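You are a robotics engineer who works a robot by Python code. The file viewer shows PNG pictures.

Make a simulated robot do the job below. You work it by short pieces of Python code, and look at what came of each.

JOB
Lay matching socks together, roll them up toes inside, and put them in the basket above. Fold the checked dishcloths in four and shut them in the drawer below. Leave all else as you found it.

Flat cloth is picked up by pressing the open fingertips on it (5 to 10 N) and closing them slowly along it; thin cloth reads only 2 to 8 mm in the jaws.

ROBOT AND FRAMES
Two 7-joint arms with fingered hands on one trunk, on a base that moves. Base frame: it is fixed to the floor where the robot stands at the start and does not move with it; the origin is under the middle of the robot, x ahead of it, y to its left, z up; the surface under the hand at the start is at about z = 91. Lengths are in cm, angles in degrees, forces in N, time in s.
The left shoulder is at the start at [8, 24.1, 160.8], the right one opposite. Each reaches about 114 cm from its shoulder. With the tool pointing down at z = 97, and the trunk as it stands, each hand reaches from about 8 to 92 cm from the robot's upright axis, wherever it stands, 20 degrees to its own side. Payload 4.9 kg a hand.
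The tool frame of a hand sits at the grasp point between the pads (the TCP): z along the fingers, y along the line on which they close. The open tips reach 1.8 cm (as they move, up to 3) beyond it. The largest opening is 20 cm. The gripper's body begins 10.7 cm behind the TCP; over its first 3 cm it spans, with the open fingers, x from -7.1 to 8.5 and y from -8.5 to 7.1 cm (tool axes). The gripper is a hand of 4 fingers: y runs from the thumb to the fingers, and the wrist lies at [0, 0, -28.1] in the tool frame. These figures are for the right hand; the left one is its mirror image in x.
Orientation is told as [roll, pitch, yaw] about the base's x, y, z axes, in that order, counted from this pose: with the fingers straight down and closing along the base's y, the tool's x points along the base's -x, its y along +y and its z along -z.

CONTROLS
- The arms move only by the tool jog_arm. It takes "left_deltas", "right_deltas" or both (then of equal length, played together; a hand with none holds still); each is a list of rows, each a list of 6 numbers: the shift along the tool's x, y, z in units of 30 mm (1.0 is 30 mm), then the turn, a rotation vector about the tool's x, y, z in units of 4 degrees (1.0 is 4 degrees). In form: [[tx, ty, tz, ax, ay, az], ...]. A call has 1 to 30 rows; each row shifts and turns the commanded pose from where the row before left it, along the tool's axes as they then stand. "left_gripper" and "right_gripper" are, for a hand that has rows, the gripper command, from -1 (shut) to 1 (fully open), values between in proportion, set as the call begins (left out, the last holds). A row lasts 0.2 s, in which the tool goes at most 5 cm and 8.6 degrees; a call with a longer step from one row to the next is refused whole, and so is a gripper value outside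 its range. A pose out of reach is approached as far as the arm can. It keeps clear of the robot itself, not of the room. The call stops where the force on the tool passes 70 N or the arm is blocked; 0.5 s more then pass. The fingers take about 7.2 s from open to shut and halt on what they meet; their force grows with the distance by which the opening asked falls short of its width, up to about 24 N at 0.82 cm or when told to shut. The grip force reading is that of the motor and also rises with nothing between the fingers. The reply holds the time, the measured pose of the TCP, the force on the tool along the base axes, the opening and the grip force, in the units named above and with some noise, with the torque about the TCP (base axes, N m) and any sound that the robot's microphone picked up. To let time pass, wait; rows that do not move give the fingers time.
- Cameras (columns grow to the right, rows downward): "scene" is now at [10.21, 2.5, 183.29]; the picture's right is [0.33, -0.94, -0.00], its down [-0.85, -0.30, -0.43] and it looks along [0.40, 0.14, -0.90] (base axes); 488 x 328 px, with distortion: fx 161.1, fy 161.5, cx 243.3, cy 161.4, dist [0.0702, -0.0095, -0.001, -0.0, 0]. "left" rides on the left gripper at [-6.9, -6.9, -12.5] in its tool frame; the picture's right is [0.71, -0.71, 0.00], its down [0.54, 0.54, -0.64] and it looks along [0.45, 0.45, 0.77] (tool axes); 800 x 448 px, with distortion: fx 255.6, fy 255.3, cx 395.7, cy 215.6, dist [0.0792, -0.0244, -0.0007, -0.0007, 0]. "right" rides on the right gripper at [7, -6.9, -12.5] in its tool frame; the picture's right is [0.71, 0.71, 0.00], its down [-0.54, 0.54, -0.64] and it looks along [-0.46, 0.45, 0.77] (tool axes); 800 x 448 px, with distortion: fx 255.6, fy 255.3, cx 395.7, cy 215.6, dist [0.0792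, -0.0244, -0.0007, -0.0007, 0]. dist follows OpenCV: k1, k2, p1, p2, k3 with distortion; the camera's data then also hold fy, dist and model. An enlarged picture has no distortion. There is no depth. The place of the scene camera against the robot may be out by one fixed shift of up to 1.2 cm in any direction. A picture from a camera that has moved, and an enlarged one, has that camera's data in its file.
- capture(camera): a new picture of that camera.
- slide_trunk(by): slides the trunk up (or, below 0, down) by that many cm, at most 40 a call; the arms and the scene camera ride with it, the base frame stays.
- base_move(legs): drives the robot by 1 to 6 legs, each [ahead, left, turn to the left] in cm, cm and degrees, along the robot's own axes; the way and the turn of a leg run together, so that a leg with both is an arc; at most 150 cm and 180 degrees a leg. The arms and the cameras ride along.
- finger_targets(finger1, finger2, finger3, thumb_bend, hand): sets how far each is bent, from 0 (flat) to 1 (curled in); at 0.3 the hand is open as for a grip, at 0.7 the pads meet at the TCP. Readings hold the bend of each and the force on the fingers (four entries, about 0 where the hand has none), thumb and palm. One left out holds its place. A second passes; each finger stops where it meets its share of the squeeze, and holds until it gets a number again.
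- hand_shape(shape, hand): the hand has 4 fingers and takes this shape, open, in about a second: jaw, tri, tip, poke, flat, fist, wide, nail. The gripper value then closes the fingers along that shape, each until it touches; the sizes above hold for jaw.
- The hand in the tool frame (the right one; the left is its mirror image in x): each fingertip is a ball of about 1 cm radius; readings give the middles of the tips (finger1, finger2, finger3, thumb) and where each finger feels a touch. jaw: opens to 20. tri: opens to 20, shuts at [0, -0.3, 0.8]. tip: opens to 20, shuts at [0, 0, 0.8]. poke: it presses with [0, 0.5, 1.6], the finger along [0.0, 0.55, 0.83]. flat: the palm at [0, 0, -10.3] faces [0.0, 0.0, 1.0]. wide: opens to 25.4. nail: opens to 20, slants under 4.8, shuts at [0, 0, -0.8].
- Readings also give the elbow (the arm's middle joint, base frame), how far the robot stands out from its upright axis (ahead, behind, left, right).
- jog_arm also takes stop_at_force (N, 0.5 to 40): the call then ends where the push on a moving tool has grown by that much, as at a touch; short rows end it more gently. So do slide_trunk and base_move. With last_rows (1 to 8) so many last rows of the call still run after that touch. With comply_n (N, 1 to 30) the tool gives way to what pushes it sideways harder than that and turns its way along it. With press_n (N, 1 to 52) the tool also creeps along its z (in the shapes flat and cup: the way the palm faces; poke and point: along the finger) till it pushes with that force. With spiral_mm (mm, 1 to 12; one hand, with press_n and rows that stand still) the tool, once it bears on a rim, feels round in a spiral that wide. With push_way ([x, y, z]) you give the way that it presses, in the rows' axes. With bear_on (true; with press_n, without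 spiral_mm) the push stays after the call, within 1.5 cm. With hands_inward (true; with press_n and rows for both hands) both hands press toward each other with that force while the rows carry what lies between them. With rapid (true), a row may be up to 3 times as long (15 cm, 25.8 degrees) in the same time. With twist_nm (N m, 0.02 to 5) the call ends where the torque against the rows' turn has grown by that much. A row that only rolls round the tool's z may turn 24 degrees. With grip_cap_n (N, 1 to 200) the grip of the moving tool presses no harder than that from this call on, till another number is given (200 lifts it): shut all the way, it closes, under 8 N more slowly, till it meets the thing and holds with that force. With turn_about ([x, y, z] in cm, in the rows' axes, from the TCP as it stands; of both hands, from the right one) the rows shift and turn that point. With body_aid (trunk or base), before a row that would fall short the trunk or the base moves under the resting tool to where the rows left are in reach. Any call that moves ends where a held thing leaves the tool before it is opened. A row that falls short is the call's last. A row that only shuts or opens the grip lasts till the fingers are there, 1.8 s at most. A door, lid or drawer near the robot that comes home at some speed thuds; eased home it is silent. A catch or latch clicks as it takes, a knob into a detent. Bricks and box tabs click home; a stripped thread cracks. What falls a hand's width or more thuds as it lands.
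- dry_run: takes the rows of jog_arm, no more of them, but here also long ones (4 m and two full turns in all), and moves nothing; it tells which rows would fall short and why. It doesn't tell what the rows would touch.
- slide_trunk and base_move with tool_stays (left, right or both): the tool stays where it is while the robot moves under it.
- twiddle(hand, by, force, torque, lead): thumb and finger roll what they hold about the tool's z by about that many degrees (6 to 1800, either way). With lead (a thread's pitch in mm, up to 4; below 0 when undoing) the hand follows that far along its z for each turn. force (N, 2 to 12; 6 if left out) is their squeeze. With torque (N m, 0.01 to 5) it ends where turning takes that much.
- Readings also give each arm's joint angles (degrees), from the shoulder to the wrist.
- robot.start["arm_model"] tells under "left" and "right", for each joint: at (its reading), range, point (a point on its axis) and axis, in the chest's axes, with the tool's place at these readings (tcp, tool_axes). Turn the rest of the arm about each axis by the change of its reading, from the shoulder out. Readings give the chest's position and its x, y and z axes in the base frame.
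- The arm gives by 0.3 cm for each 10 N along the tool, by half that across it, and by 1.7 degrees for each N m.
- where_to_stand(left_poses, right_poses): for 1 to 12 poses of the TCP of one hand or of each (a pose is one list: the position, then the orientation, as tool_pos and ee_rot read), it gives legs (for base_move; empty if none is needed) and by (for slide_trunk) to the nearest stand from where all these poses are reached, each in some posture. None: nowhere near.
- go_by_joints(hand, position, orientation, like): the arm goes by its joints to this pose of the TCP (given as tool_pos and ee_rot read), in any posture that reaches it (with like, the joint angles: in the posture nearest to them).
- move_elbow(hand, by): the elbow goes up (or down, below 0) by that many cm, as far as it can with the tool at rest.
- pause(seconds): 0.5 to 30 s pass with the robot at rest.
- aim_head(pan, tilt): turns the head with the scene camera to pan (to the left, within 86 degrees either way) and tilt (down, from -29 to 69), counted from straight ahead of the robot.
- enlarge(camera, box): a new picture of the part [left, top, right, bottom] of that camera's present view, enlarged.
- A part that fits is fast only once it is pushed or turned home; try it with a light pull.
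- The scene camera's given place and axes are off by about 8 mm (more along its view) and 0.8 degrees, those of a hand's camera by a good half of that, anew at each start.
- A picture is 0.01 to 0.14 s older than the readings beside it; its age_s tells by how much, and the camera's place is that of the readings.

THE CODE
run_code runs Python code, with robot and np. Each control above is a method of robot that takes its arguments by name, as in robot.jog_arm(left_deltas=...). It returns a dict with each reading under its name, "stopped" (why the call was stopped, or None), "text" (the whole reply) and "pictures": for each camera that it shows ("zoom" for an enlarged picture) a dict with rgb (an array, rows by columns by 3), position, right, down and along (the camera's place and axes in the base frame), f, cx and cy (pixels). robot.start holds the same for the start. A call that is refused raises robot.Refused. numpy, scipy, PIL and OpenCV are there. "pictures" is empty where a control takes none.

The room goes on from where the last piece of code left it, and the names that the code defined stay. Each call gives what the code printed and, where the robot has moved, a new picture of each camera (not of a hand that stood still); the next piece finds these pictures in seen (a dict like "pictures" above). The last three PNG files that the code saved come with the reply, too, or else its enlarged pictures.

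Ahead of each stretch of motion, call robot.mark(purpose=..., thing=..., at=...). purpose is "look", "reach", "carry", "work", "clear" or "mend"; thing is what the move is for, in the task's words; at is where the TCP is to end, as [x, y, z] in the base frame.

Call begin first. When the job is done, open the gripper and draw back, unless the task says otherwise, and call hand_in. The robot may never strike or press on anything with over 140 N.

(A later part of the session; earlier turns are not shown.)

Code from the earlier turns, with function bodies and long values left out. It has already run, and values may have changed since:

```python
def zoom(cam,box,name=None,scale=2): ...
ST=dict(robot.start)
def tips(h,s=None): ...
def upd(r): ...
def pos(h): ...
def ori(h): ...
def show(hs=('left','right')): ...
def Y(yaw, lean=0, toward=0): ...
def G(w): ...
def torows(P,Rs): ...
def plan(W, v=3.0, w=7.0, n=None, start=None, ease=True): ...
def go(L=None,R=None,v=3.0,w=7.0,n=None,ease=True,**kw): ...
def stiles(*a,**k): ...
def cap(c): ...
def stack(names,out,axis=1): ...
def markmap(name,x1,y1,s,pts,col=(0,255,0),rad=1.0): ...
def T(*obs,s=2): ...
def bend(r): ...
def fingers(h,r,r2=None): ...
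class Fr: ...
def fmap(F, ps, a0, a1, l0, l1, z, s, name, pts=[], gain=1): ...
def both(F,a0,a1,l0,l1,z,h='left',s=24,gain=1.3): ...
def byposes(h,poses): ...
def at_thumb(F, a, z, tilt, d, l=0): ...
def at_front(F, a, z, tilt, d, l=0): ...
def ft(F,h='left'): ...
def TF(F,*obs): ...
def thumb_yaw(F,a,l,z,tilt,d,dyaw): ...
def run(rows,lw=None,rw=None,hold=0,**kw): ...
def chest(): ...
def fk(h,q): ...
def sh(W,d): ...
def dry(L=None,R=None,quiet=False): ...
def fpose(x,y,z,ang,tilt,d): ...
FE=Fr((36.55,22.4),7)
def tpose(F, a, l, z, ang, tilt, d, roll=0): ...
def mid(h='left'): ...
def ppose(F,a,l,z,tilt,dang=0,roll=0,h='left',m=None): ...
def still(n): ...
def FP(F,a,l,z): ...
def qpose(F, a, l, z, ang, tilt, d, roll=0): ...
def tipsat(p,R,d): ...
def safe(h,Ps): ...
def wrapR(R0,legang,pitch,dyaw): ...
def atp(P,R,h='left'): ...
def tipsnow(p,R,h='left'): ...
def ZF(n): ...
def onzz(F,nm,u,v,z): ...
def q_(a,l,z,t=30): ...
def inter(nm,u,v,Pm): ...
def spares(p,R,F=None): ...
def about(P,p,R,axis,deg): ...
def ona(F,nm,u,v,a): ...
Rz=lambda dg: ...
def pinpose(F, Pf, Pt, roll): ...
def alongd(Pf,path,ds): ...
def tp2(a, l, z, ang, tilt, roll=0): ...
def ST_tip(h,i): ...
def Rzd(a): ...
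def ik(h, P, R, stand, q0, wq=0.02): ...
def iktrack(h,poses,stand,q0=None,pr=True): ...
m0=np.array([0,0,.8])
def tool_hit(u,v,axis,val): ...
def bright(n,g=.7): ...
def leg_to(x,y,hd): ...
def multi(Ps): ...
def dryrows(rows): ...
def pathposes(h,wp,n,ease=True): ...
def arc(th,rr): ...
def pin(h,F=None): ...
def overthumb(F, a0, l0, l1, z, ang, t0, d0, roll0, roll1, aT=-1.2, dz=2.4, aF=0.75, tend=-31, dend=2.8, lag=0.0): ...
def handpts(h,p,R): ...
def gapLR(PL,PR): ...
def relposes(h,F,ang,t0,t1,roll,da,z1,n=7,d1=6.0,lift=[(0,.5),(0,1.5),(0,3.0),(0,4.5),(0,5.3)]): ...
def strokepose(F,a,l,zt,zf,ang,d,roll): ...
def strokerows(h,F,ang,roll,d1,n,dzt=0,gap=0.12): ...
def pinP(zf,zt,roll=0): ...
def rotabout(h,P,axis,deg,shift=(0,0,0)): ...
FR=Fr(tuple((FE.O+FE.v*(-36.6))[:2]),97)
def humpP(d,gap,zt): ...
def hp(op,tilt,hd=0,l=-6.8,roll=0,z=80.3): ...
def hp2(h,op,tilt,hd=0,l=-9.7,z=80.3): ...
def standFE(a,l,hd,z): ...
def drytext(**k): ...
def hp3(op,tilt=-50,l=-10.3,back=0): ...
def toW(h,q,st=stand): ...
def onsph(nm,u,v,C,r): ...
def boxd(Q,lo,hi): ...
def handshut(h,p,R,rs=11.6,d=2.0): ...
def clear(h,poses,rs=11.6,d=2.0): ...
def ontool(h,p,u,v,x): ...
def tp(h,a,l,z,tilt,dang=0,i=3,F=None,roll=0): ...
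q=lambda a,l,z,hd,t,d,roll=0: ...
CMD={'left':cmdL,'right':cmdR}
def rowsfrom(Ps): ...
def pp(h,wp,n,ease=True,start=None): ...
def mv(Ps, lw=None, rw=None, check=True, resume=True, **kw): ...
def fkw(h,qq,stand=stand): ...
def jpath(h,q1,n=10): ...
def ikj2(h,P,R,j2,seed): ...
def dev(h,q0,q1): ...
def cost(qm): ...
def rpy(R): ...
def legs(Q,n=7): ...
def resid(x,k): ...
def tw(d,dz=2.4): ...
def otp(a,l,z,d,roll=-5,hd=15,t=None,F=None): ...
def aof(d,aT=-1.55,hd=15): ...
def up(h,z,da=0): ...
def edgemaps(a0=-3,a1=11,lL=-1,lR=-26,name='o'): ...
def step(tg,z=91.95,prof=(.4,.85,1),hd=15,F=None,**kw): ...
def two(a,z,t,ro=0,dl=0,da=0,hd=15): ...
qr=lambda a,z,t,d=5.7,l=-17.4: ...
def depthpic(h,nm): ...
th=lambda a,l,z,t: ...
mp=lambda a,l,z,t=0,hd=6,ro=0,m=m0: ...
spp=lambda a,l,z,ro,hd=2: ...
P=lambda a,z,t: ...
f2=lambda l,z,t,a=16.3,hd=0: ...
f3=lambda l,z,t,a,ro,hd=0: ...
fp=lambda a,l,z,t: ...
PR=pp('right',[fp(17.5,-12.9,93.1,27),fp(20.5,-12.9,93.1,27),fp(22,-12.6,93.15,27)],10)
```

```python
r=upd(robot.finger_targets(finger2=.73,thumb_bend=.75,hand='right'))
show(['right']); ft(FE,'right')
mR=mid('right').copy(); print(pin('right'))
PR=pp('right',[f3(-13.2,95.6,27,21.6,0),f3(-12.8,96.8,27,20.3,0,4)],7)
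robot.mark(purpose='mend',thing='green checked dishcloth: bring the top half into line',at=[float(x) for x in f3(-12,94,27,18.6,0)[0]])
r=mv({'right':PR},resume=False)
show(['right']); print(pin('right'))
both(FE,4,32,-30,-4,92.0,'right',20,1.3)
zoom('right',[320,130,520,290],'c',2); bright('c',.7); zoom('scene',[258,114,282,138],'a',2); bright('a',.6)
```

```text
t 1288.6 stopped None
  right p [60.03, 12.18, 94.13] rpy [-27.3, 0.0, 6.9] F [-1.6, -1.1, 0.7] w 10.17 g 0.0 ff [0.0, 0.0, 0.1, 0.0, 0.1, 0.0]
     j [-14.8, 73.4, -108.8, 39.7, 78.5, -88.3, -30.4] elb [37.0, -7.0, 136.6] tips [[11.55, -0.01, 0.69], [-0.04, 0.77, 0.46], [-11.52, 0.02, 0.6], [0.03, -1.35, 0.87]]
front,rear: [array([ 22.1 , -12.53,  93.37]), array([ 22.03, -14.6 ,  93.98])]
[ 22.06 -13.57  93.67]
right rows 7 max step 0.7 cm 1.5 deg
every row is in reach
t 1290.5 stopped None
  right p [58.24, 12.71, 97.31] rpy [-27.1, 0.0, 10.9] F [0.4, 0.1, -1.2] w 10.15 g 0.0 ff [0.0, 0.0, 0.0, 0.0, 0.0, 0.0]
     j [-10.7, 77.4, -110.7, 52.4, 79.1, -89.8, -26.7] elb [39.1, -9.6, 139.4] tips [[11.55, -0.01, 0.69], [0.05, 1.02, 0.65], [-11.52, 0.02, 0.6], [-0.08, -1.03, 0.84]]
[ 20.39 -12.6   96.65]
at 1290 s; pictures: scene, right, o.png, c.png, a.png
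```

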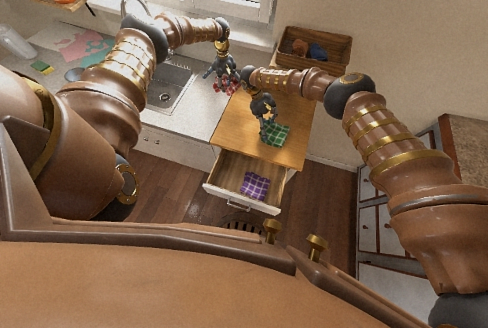

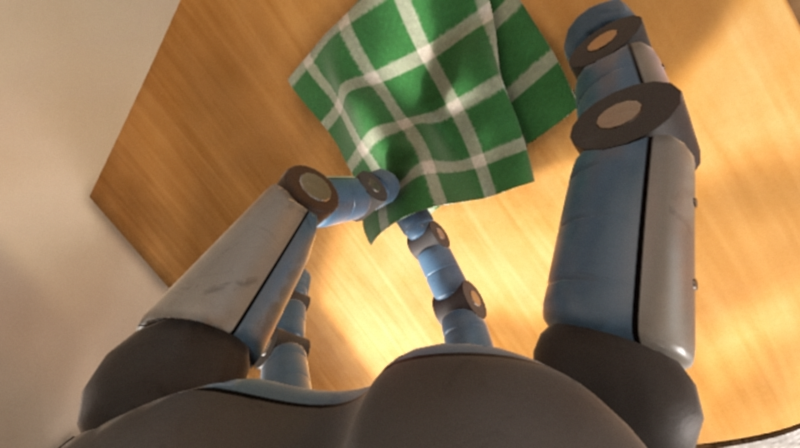

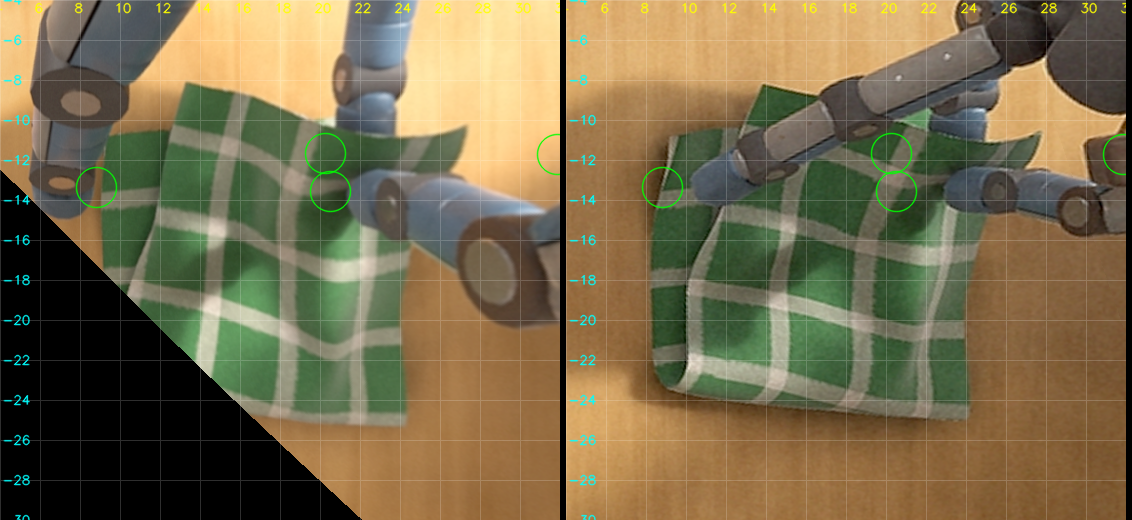

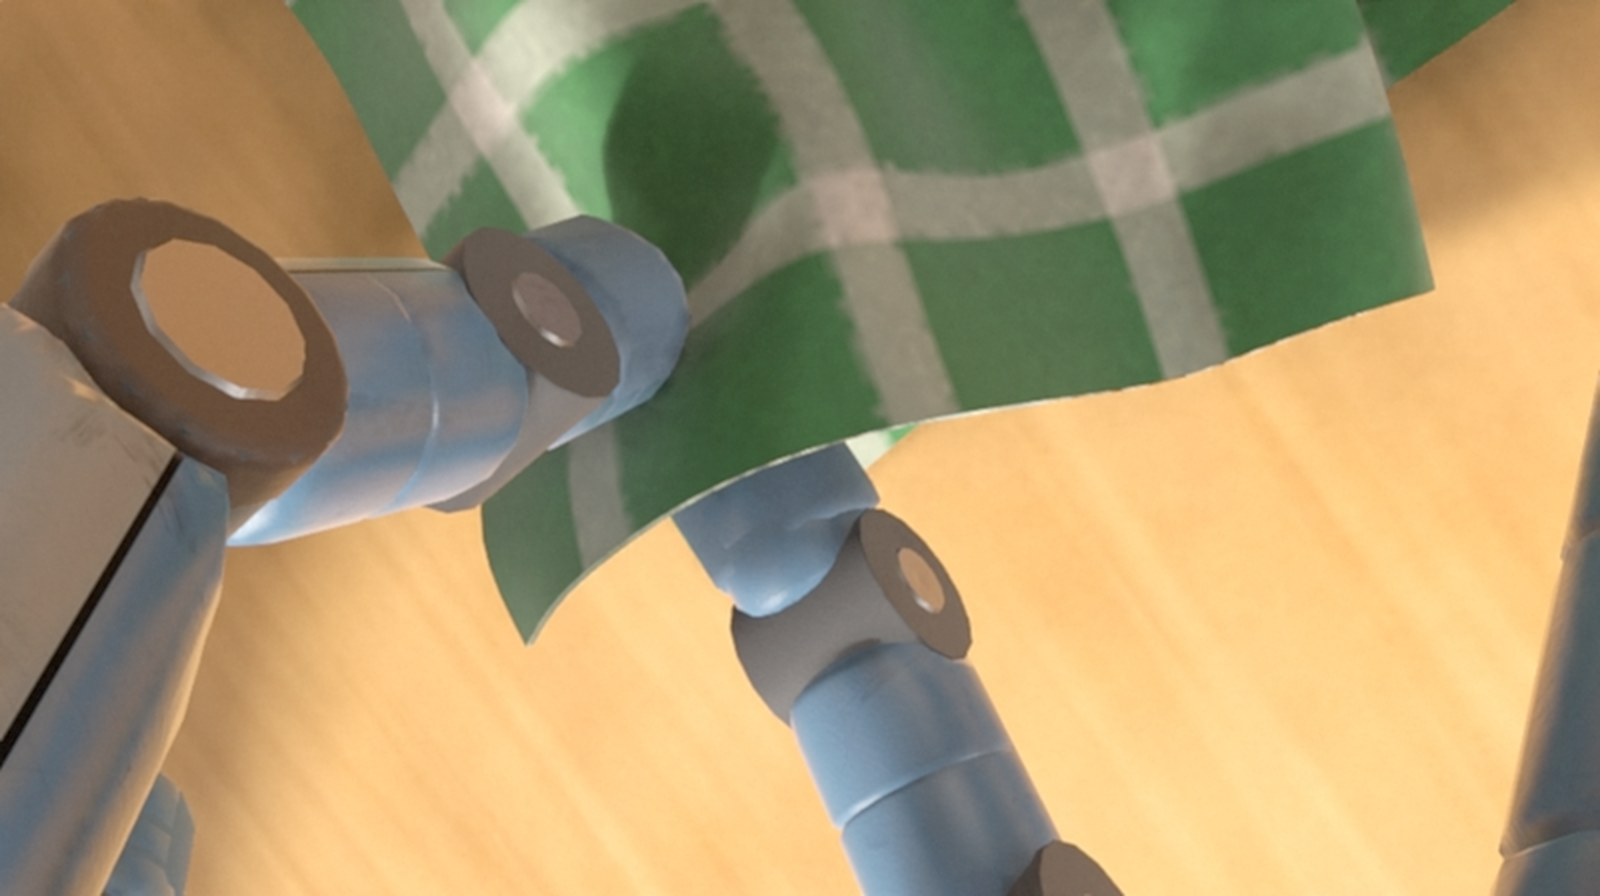

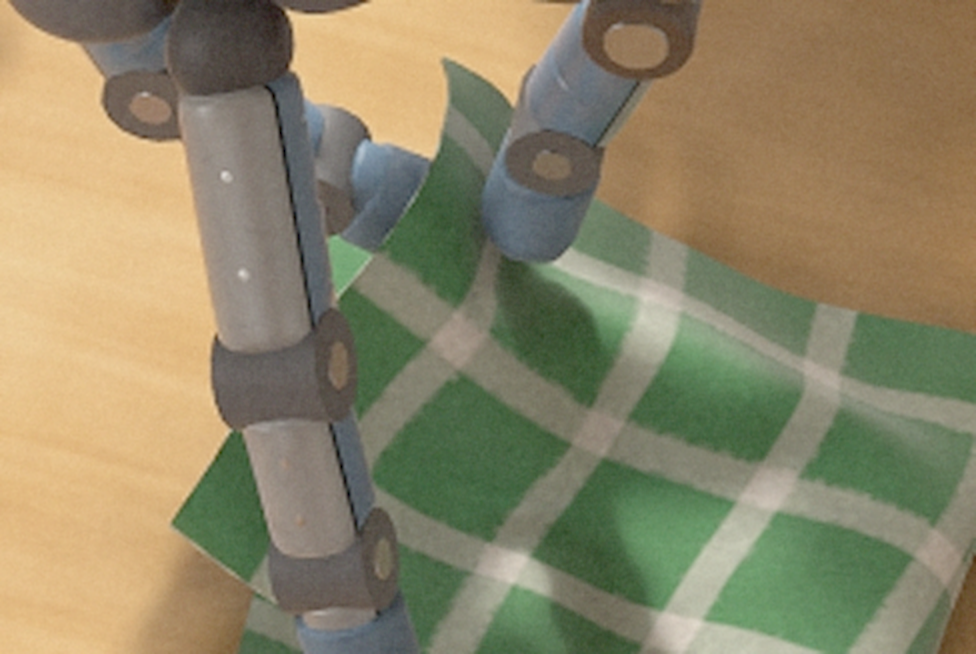

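```python
PR=pp('right',[f3(-14.6,97.8,27,18.6,0,10),f3(-14.8,97.6,27,17.0,0,14)],8)
r=mv({'right':PR},resume=False)
show(['right']); print(pin('right'))
both(FE,4,32,-30,-4,92.0,'right',20,1.3)
zoom('right',[320,130,540,290],'c',2); bright('c',.7); zoom('scene',[258,116,284,140],'a',2); bright('a',.6)
```

```text
right rows 8 max step 0.7 cm 1.6 deg
every row is in reach
t 1292.6 stopped None
  right p [55.06, 10.31, 98.15] rpy [-27.0, 0.2, 21.0] F [1.0, 0.5, 1.2] w 10.15 g 0.0 ff [0.1, 0.0, 0.1, 0.1, 0.1, 0.0]
     j [-3.7, 80.4, -113.7, 70.6, 76.0, -88.8, -24.9] elb [41.3, -14.6, 141.4] tips [[11.55, -0.01, 0.69], [0.05, 1.02, 0.65], [-11.52, 0.02, 0.6], [-0.08, -1.03, 0.84]]
[ 16.99 -14.59  97.49]
at 1293 s; pictures: scene, right, o.png, c.png, a.png
```

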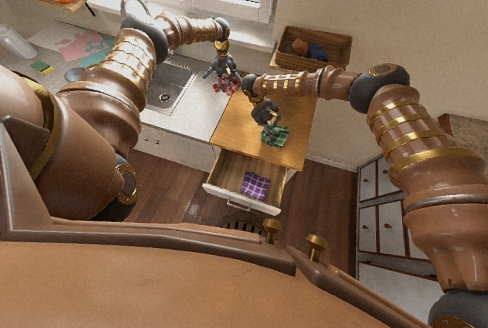

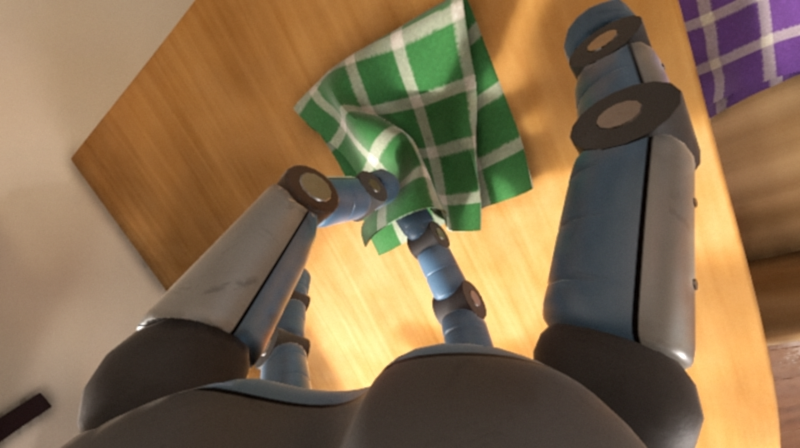

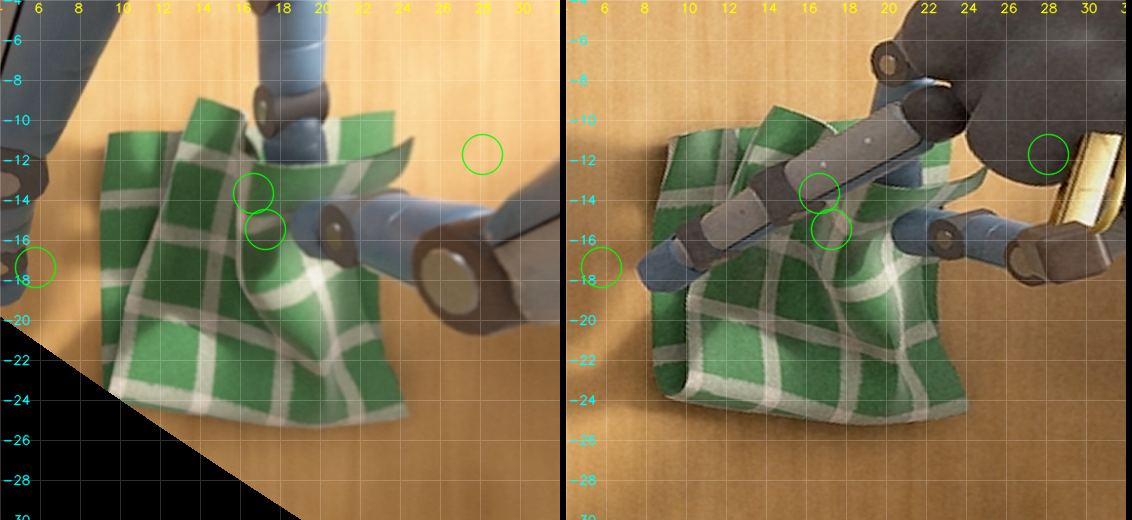

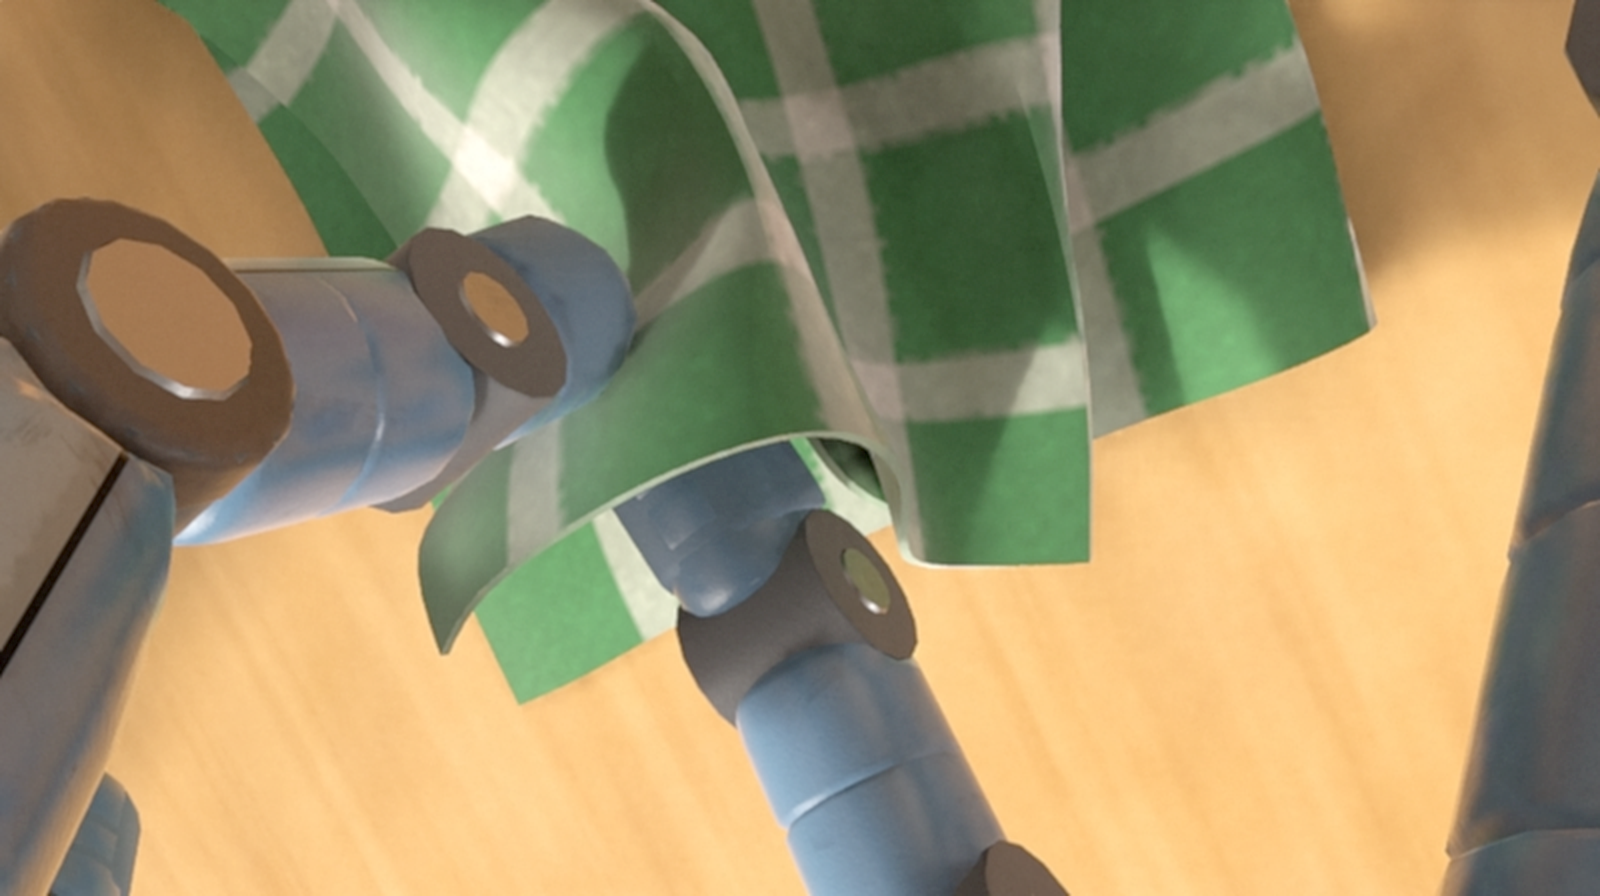

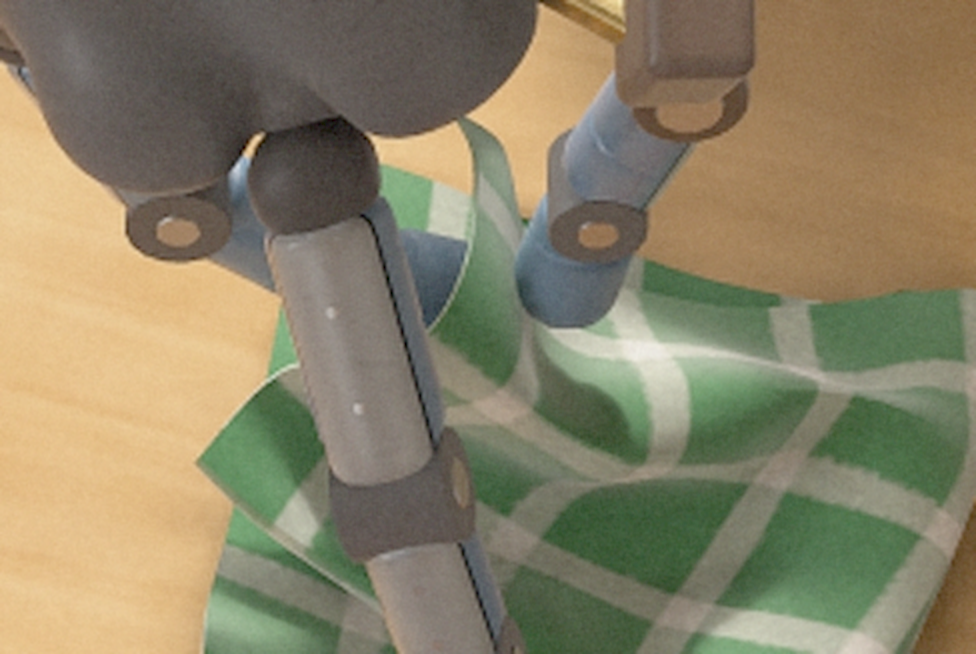

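```python
PR=pp('right',[f3(-14.0,96.0,27,19.5,0,6),f3(-13.7,94.0,27,21.0,0,0)],8)
r=mv({'right':PR},resume=False)
zoom('right',[300,110,540,290],'b',1)
if not r['bad']:
    PR=relposes('right',FR,97,27,6,0,0.0,93.7,n=7,d1=5.7,lift=[(0,.6),(0,1.8),(0,3.2)])
    robot.mark(purpose='clear',thing='green checked dishcloth, folded in four',at=[float(x) for x in PR[-1][0]])
    r=mv({'right':PR},rw=3.7)
show(['right']); ft(FE,'right')
both(FE,4,32,-30,-4,92.0,'right',20,1.3)
zoom('scene',[258,114,294,148],'a',2); bright('a',.7)
```

```text
right rows 8 max step 0.9 cm 2.2 deg
every row is in reach
right F z [93.08, 92.99, 92.98, 93.05, 93.2, 93.2, 93.1]
right rows 10 max step 1.4 cm 3.9 deg
every row is in reach
t 1297.0 stopped None
  right p [58.87, 13.59, 97.43] rpy [-6.2, -0.1, 6.8] F [1.4, -0.2, -0.2] w 3.78 g 0.0 ff [0.0, 0.1, 0.0, 0.0, 0.0, 0.0]
     j [3.1, 77.1, -105.0, 66.0, 80.8, -76.6, -23.9] elb [41.8, -19.5, 139.5] tips [[14.59, 0.08, -1.25], [-0.03, 2.75, 0.78], [-14.62, 0.01, -1.3], [0.01, -2.83, 0.8]]
front,rear: [array([21.12, -8.81, 96.36]), array([ 21.06, -14.36,  96.94])]
at 1297 s; pictures: scene, right, b.png, o.png, a.png
```

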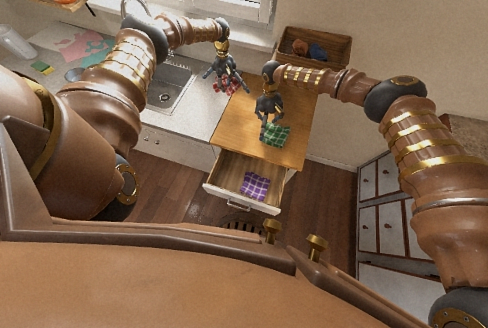

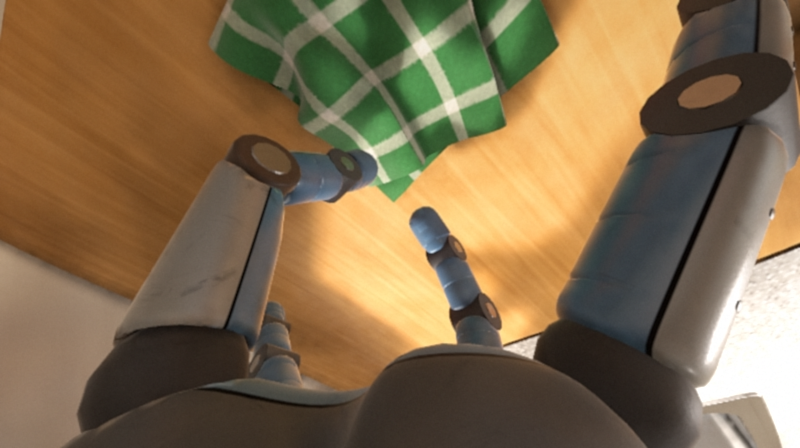

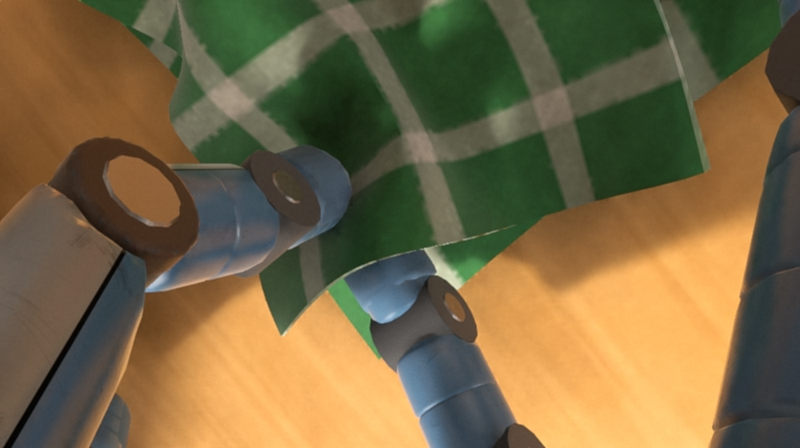

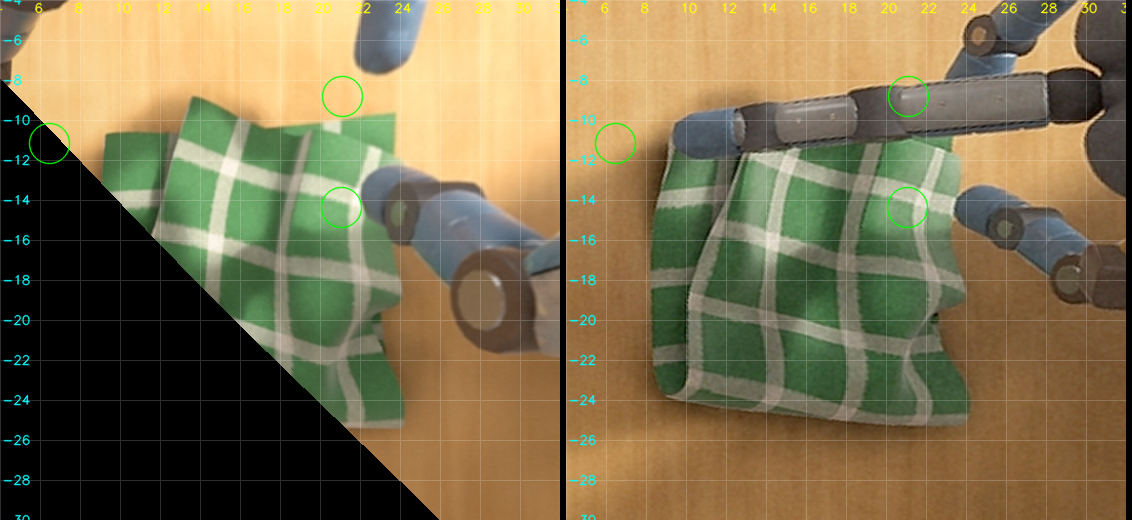

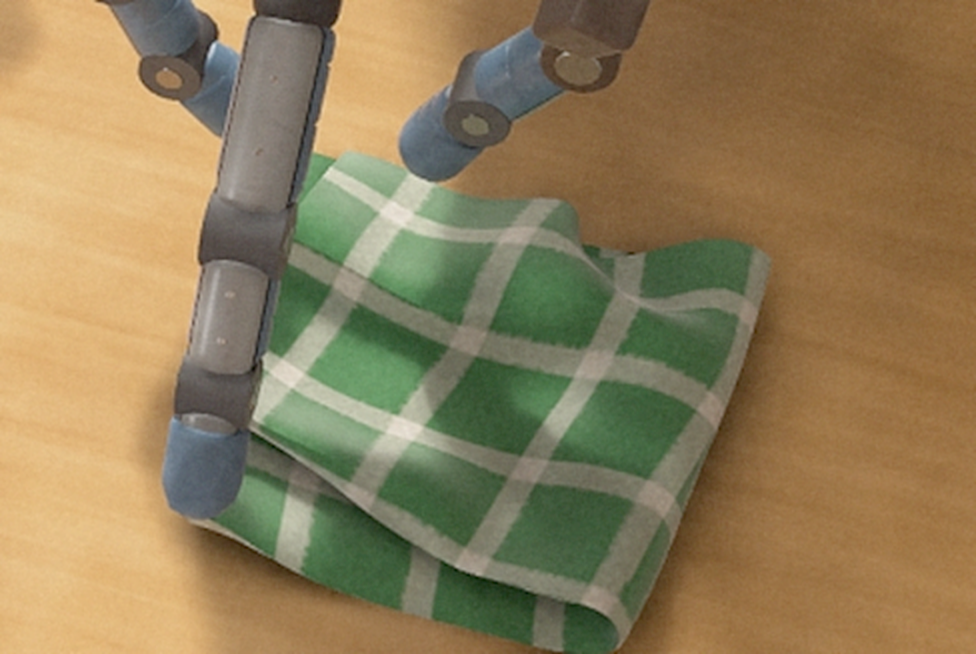

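```python
qr=lambda a,z,t,d=6.0,l=-16.3: qpose(FR,a,l,z,97,t,d)
PR=pp('right',[qr(19.5,96.2,6,l=-17.5),qr(16.3,94.6,7),qr(16.1,93.2,7)],11)+[qr(16.1,92.7,7),qr(16.1,92.35,7),qr(16.05,92.15,7)]
PR+=pp('right',[qr(5.4,92.12,6),qr(4.6,92.12,2)],10,start=PR[-1])
PR+=[qr(a,92.1,t) for a,t in [(4.4,-2),(4.2,-8),(4.0,-14),(3.8,-20),(3.5,-25),(3.0,-29),(2.3,-33),(1.6,-37),(1.1,-40),(0.8,-42),(0.75,-42)]]
robot.mark(purpose='reach',thing='green checked dishcloth, folded in four: take it by the crease',at=[float(x) for x in PR[-1][0]])
r=mv({'right':PR[:14]},rw=4.1,resume=False)
print(ST['right_wrist_force']); ft(FR,'right')
fmap(FR,cap('right'),6,28,-27,-6,92,28,'p',tips('right'),1.3)
if not r['bad']:
    r=mv({'right':PR[14:]},resume=False)
show(['right']); ft(FR,'right')
zoom('right',[270,60,560,290],'c',2); bright('c',.8); zoom('scene',[276,122,316,160],'a',2); bright('a',.7)
```

```text
right rows 14 max step 1.9 cm 0.4 deg
every row is in reach
[1.2, 0.7, 4.1]
front,rear: [array([ 16.06, -16.28,  92.44]), array([ 10.12, -16.2 ,  93.02])]
right rows 21 max step 1.9 cm 6.0 deg
every row is in reach
t 1304.8 stopped None
  right p [57.41, -14.05, 90.79] rpy [42.3, 0.2, 6.9] F [0.1, 0.6, 4.8] w 4.12 g 0.0 ff [0.0, 0.0, 0.1, 0.0, 0.0, 0.1]
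     j [57.4, 57.9, -102.9, 78.1, 103.8, -58.2, -80.6] elb [25.5, -52.5, 126.1] tips [[14.59, 0.08, -1.25], [0.04, 2.99, 0.81], [-14.62, 0.01, -1.3], [0.06, -2.97, 0.81]]
front,rear: [array([  0.64, -16.23,  92.2 ]), array([ -3.77, -16.19,  88.19])]
at 1305 s; pictures: scene, right, p.png, c.png, a.png
```

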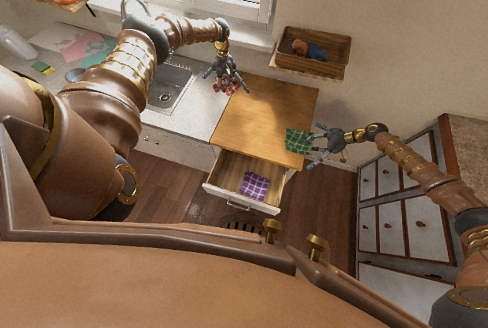

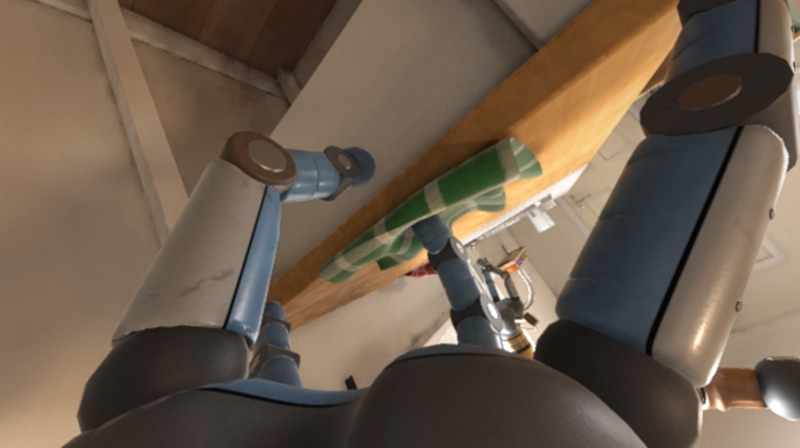

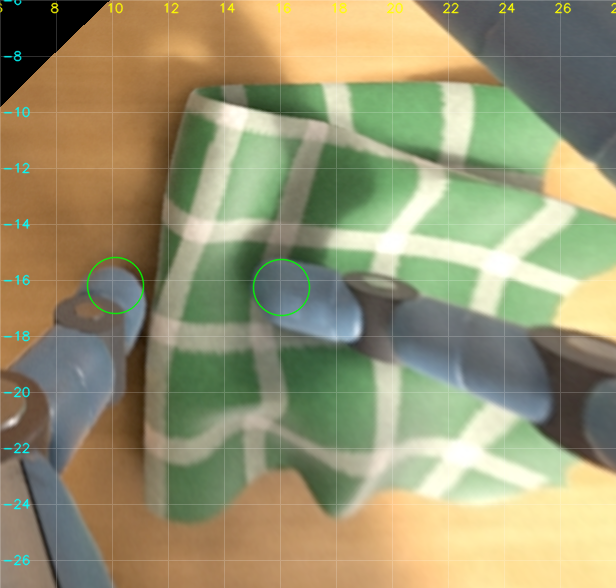

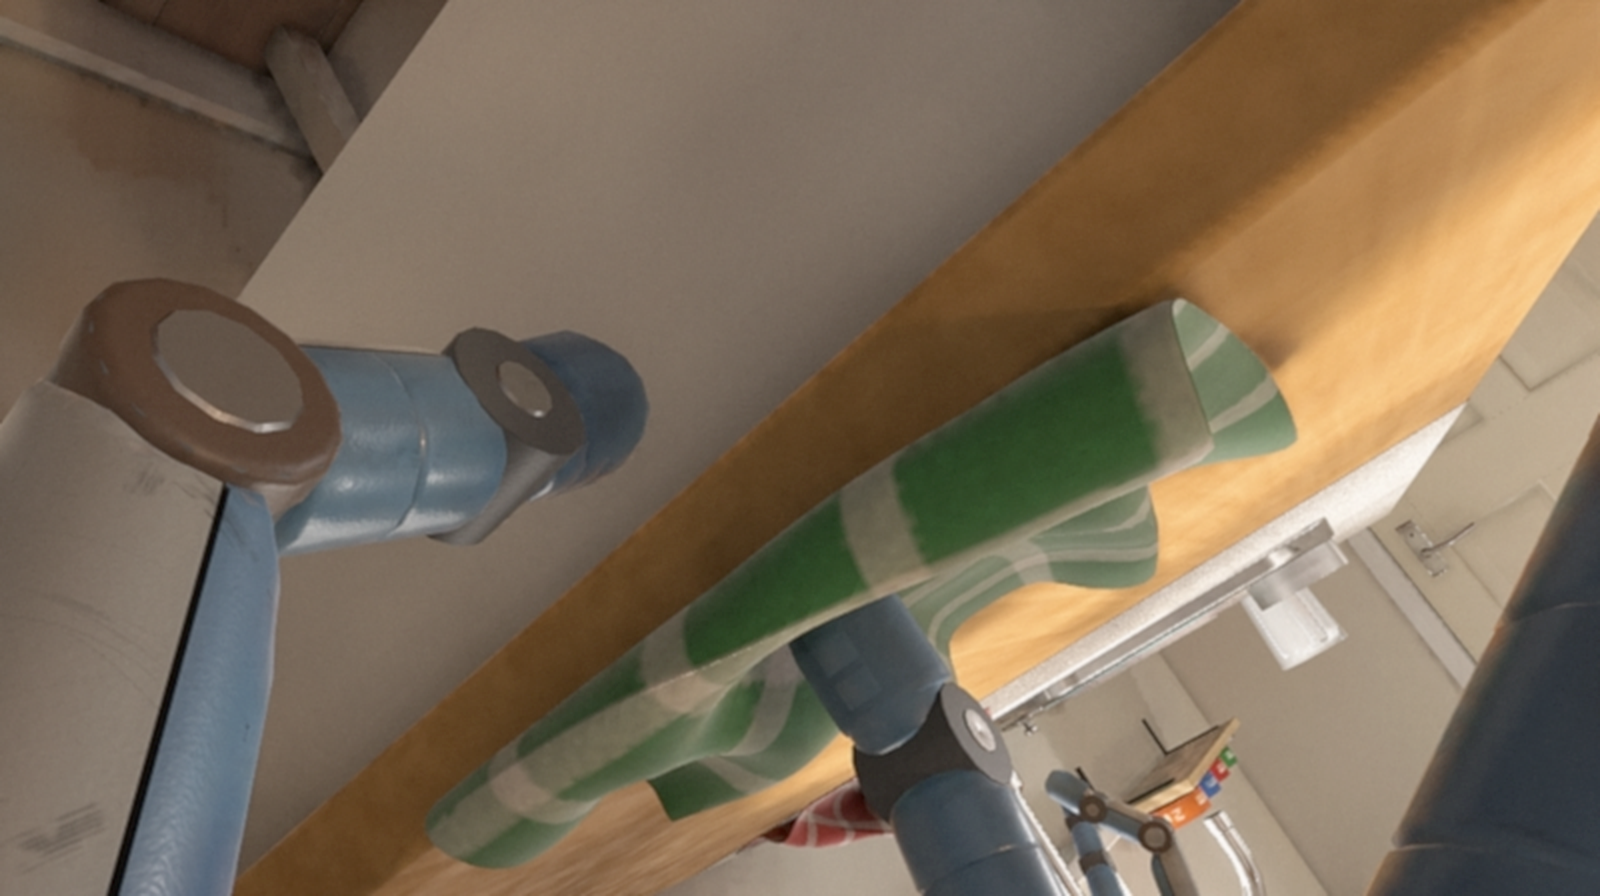

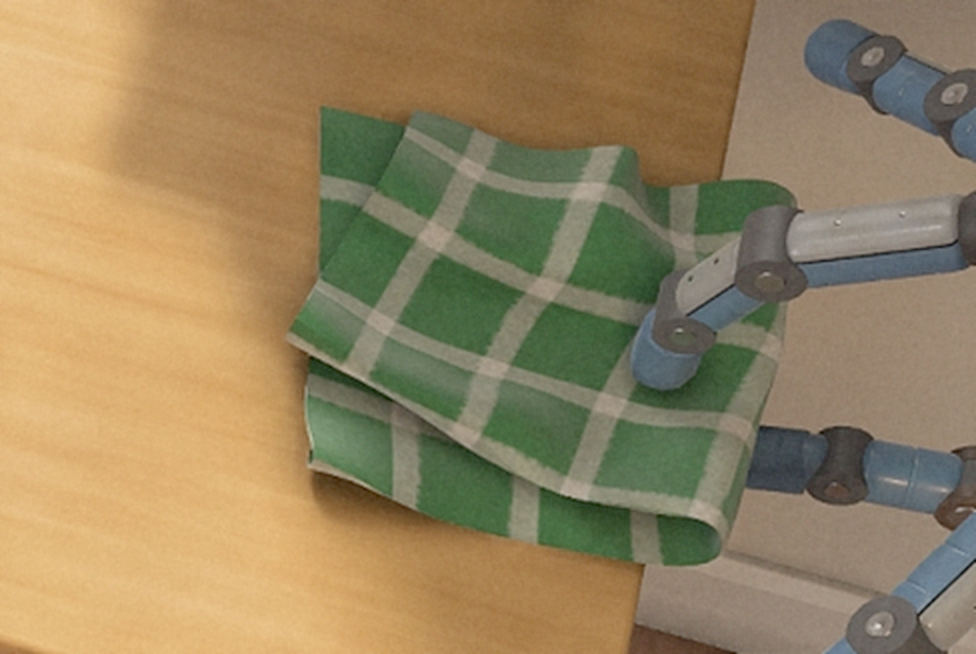

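```python
PR=[qpose(FR,0.7,-16.3,92.08+0.01*k,97,t,max(2.3,6.0-0.556*k)) for k,t in zip(range(1,11),(-42,-42,-42,-42,-42,-41,-39,-36,-34,-33))]
r=mv({'right':PR+[PR[-1]]*3},rw=0,grip_cap_n=22,check=False,resume=False)
show(['right']); ft(FR,'right')
zoom('right',[270,60,560,290],'c',2); bright('c',.8); zoom('scene',[276,122,316,160],'a',2); bright('a',.7)
```

```text
right rows 13 max step 0.3 cm 3.0 deg
t 1307.6 stopped None
  right p [57.28, -12.82, 92.46] rpy [33.1, 0.2, 6.7] F [0.9, -1.0, 5.7] w 0.0 g 5.3 ff [0.1, 0.1, 0.0, 0.0, 0.9, 0.1]
     j [54.5, 64.1, -106.4, 85.2, 95.8, -55.5, -66.0] elb [28.3, -52.9, 130.0] tips [[13.71, 0.02, -0.52], [0.0, 1.25, 0.96], [-13.67, 0.01, -0.58], [-0.11, -0.91, 0.92]]
front,rear: [array([  0.69, -16.29,  92.34]), array([ -1.14, -16.39,  91.19])]
at 1308 s; pictures: scene, right, c.png, a.png
```

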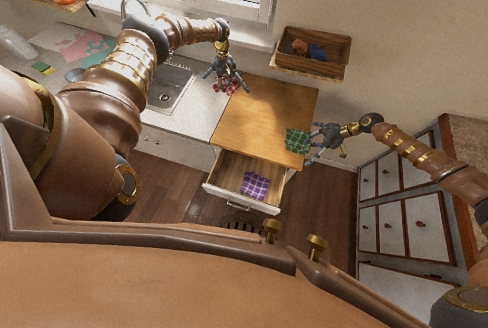

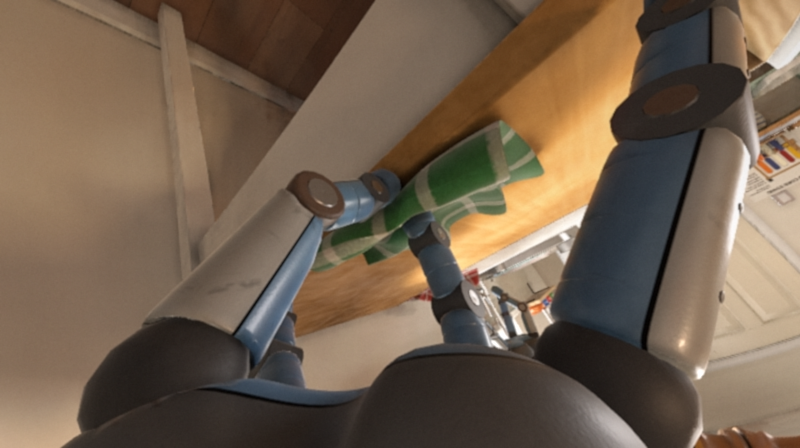

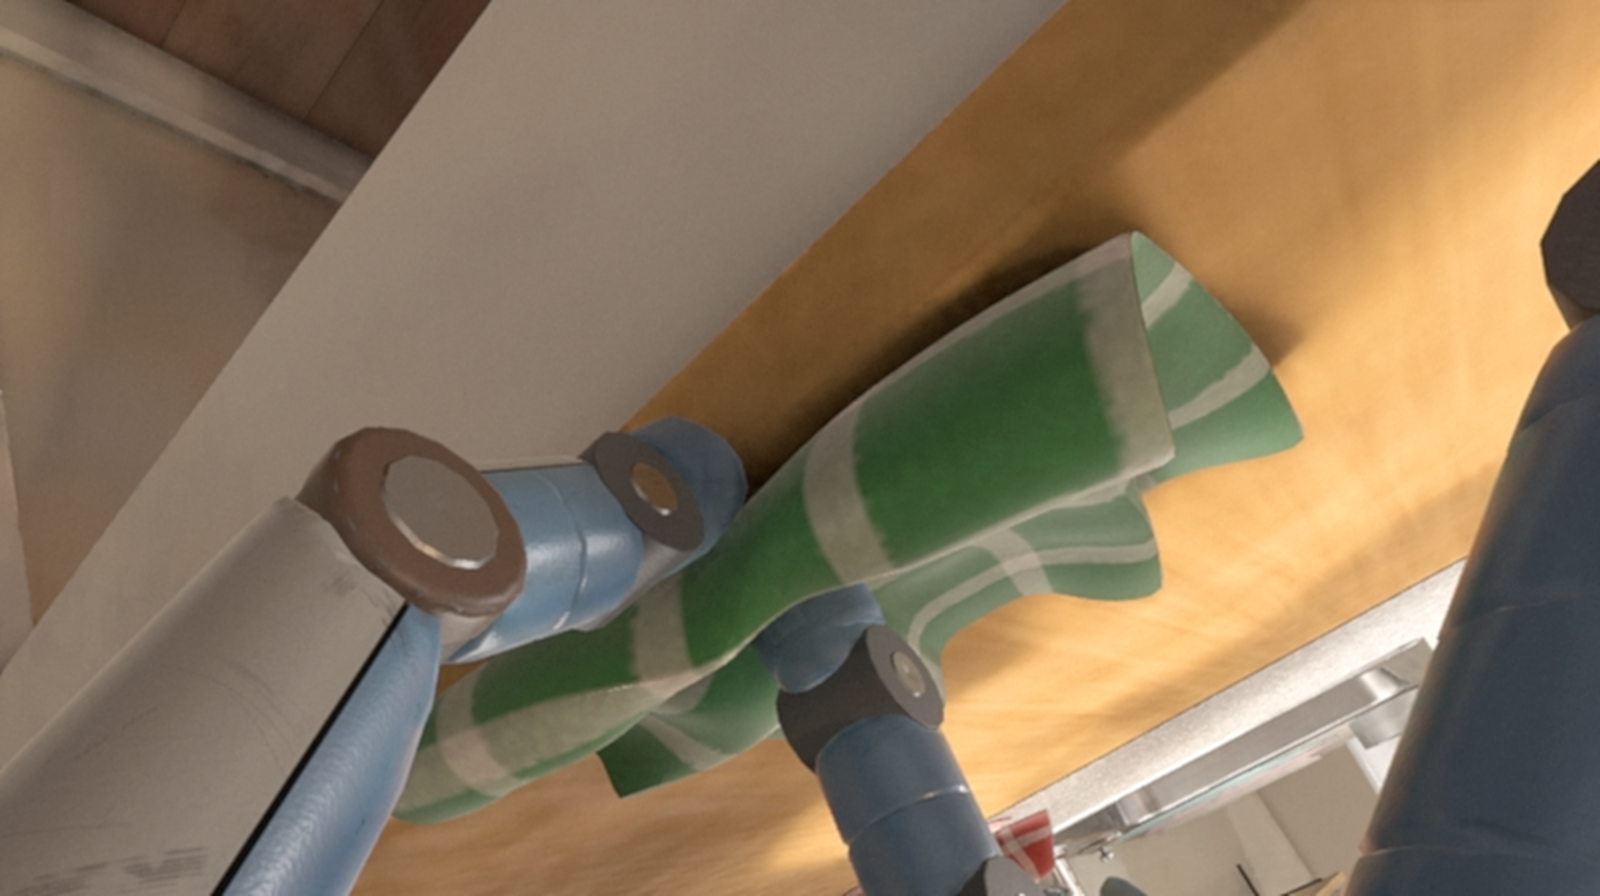

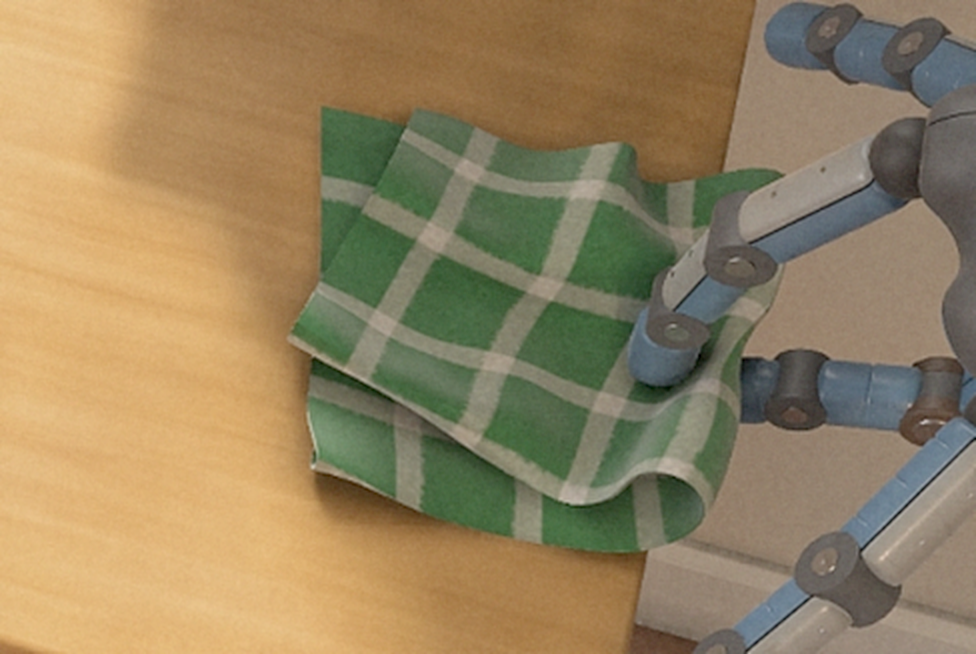

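```python
P=lambda a,z,t,l=-16.3,hd=0: ppose(FR,a,l,z,t,hd,0,'right',m0)
print(FR.of(CMD['right'][0]+CMD['right'][1]@m0))
PR=[P(-0.35,91.8,-33),P(-0.45,92.1,-33),P(-0.5,92.4,-33),P(-0.5,92.6,-33)]
r=mv({'right':PR},rw=0,grip_cap_n=22,check=False,resume=False); print(ST['right_grip_force'])
if ST['right_grip_force']>12:
    PR=pp('right',[P(-0.5,97,-28),P(0.5,103,-15),P(1,107,-6)],13)
    robot.mark(purpose='carry',thing='green checked dishcloth, folded in four, to the drawer',at=[float(x) for x in ppose(FE,-6,-4,104,-30,0,0,'right',m0)[0]])
    r=mv({'right':PR},resume=False)
show(['right']); print(pin('right'))
zoom('right',[270,20,560,290],'c',2); bright('c',.8); zoom('scene',[286,112,326,156],'a',2); bright('a',.7)
```

```text
[ -0.26 -16.3   91.55]
right rows 4 max step 0.3 cm 0.0 deg
17.3
right rows 13 max step 1.4 cm 3.1 deg
every row is in reach
t 1312.6 stopped None
  right p [57.08, -10.95, 107.76] rpy [6.1, 0.3, 6.9] F [0.8, -0.5, 0.0] w 0.0 g 21.7 ff [0.0, 0.0, 0.1, 0.0, 0.0, 0.0]
     j [42.3, 87.0, -105.9, 101.3, 87.0, -69.7, -31.2] elb [37.3, -48.9, 147.2] tips [[11.58, -0.05, 0.61], [-0.12, 1.21, 1.01], [-11.55, 0.04, 0.62], [0.02, -0.83, 0.83]]
[ 16.36 -35.32 106.87]
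at 1314 s; pictures: scene, right, c.png, a.png
```

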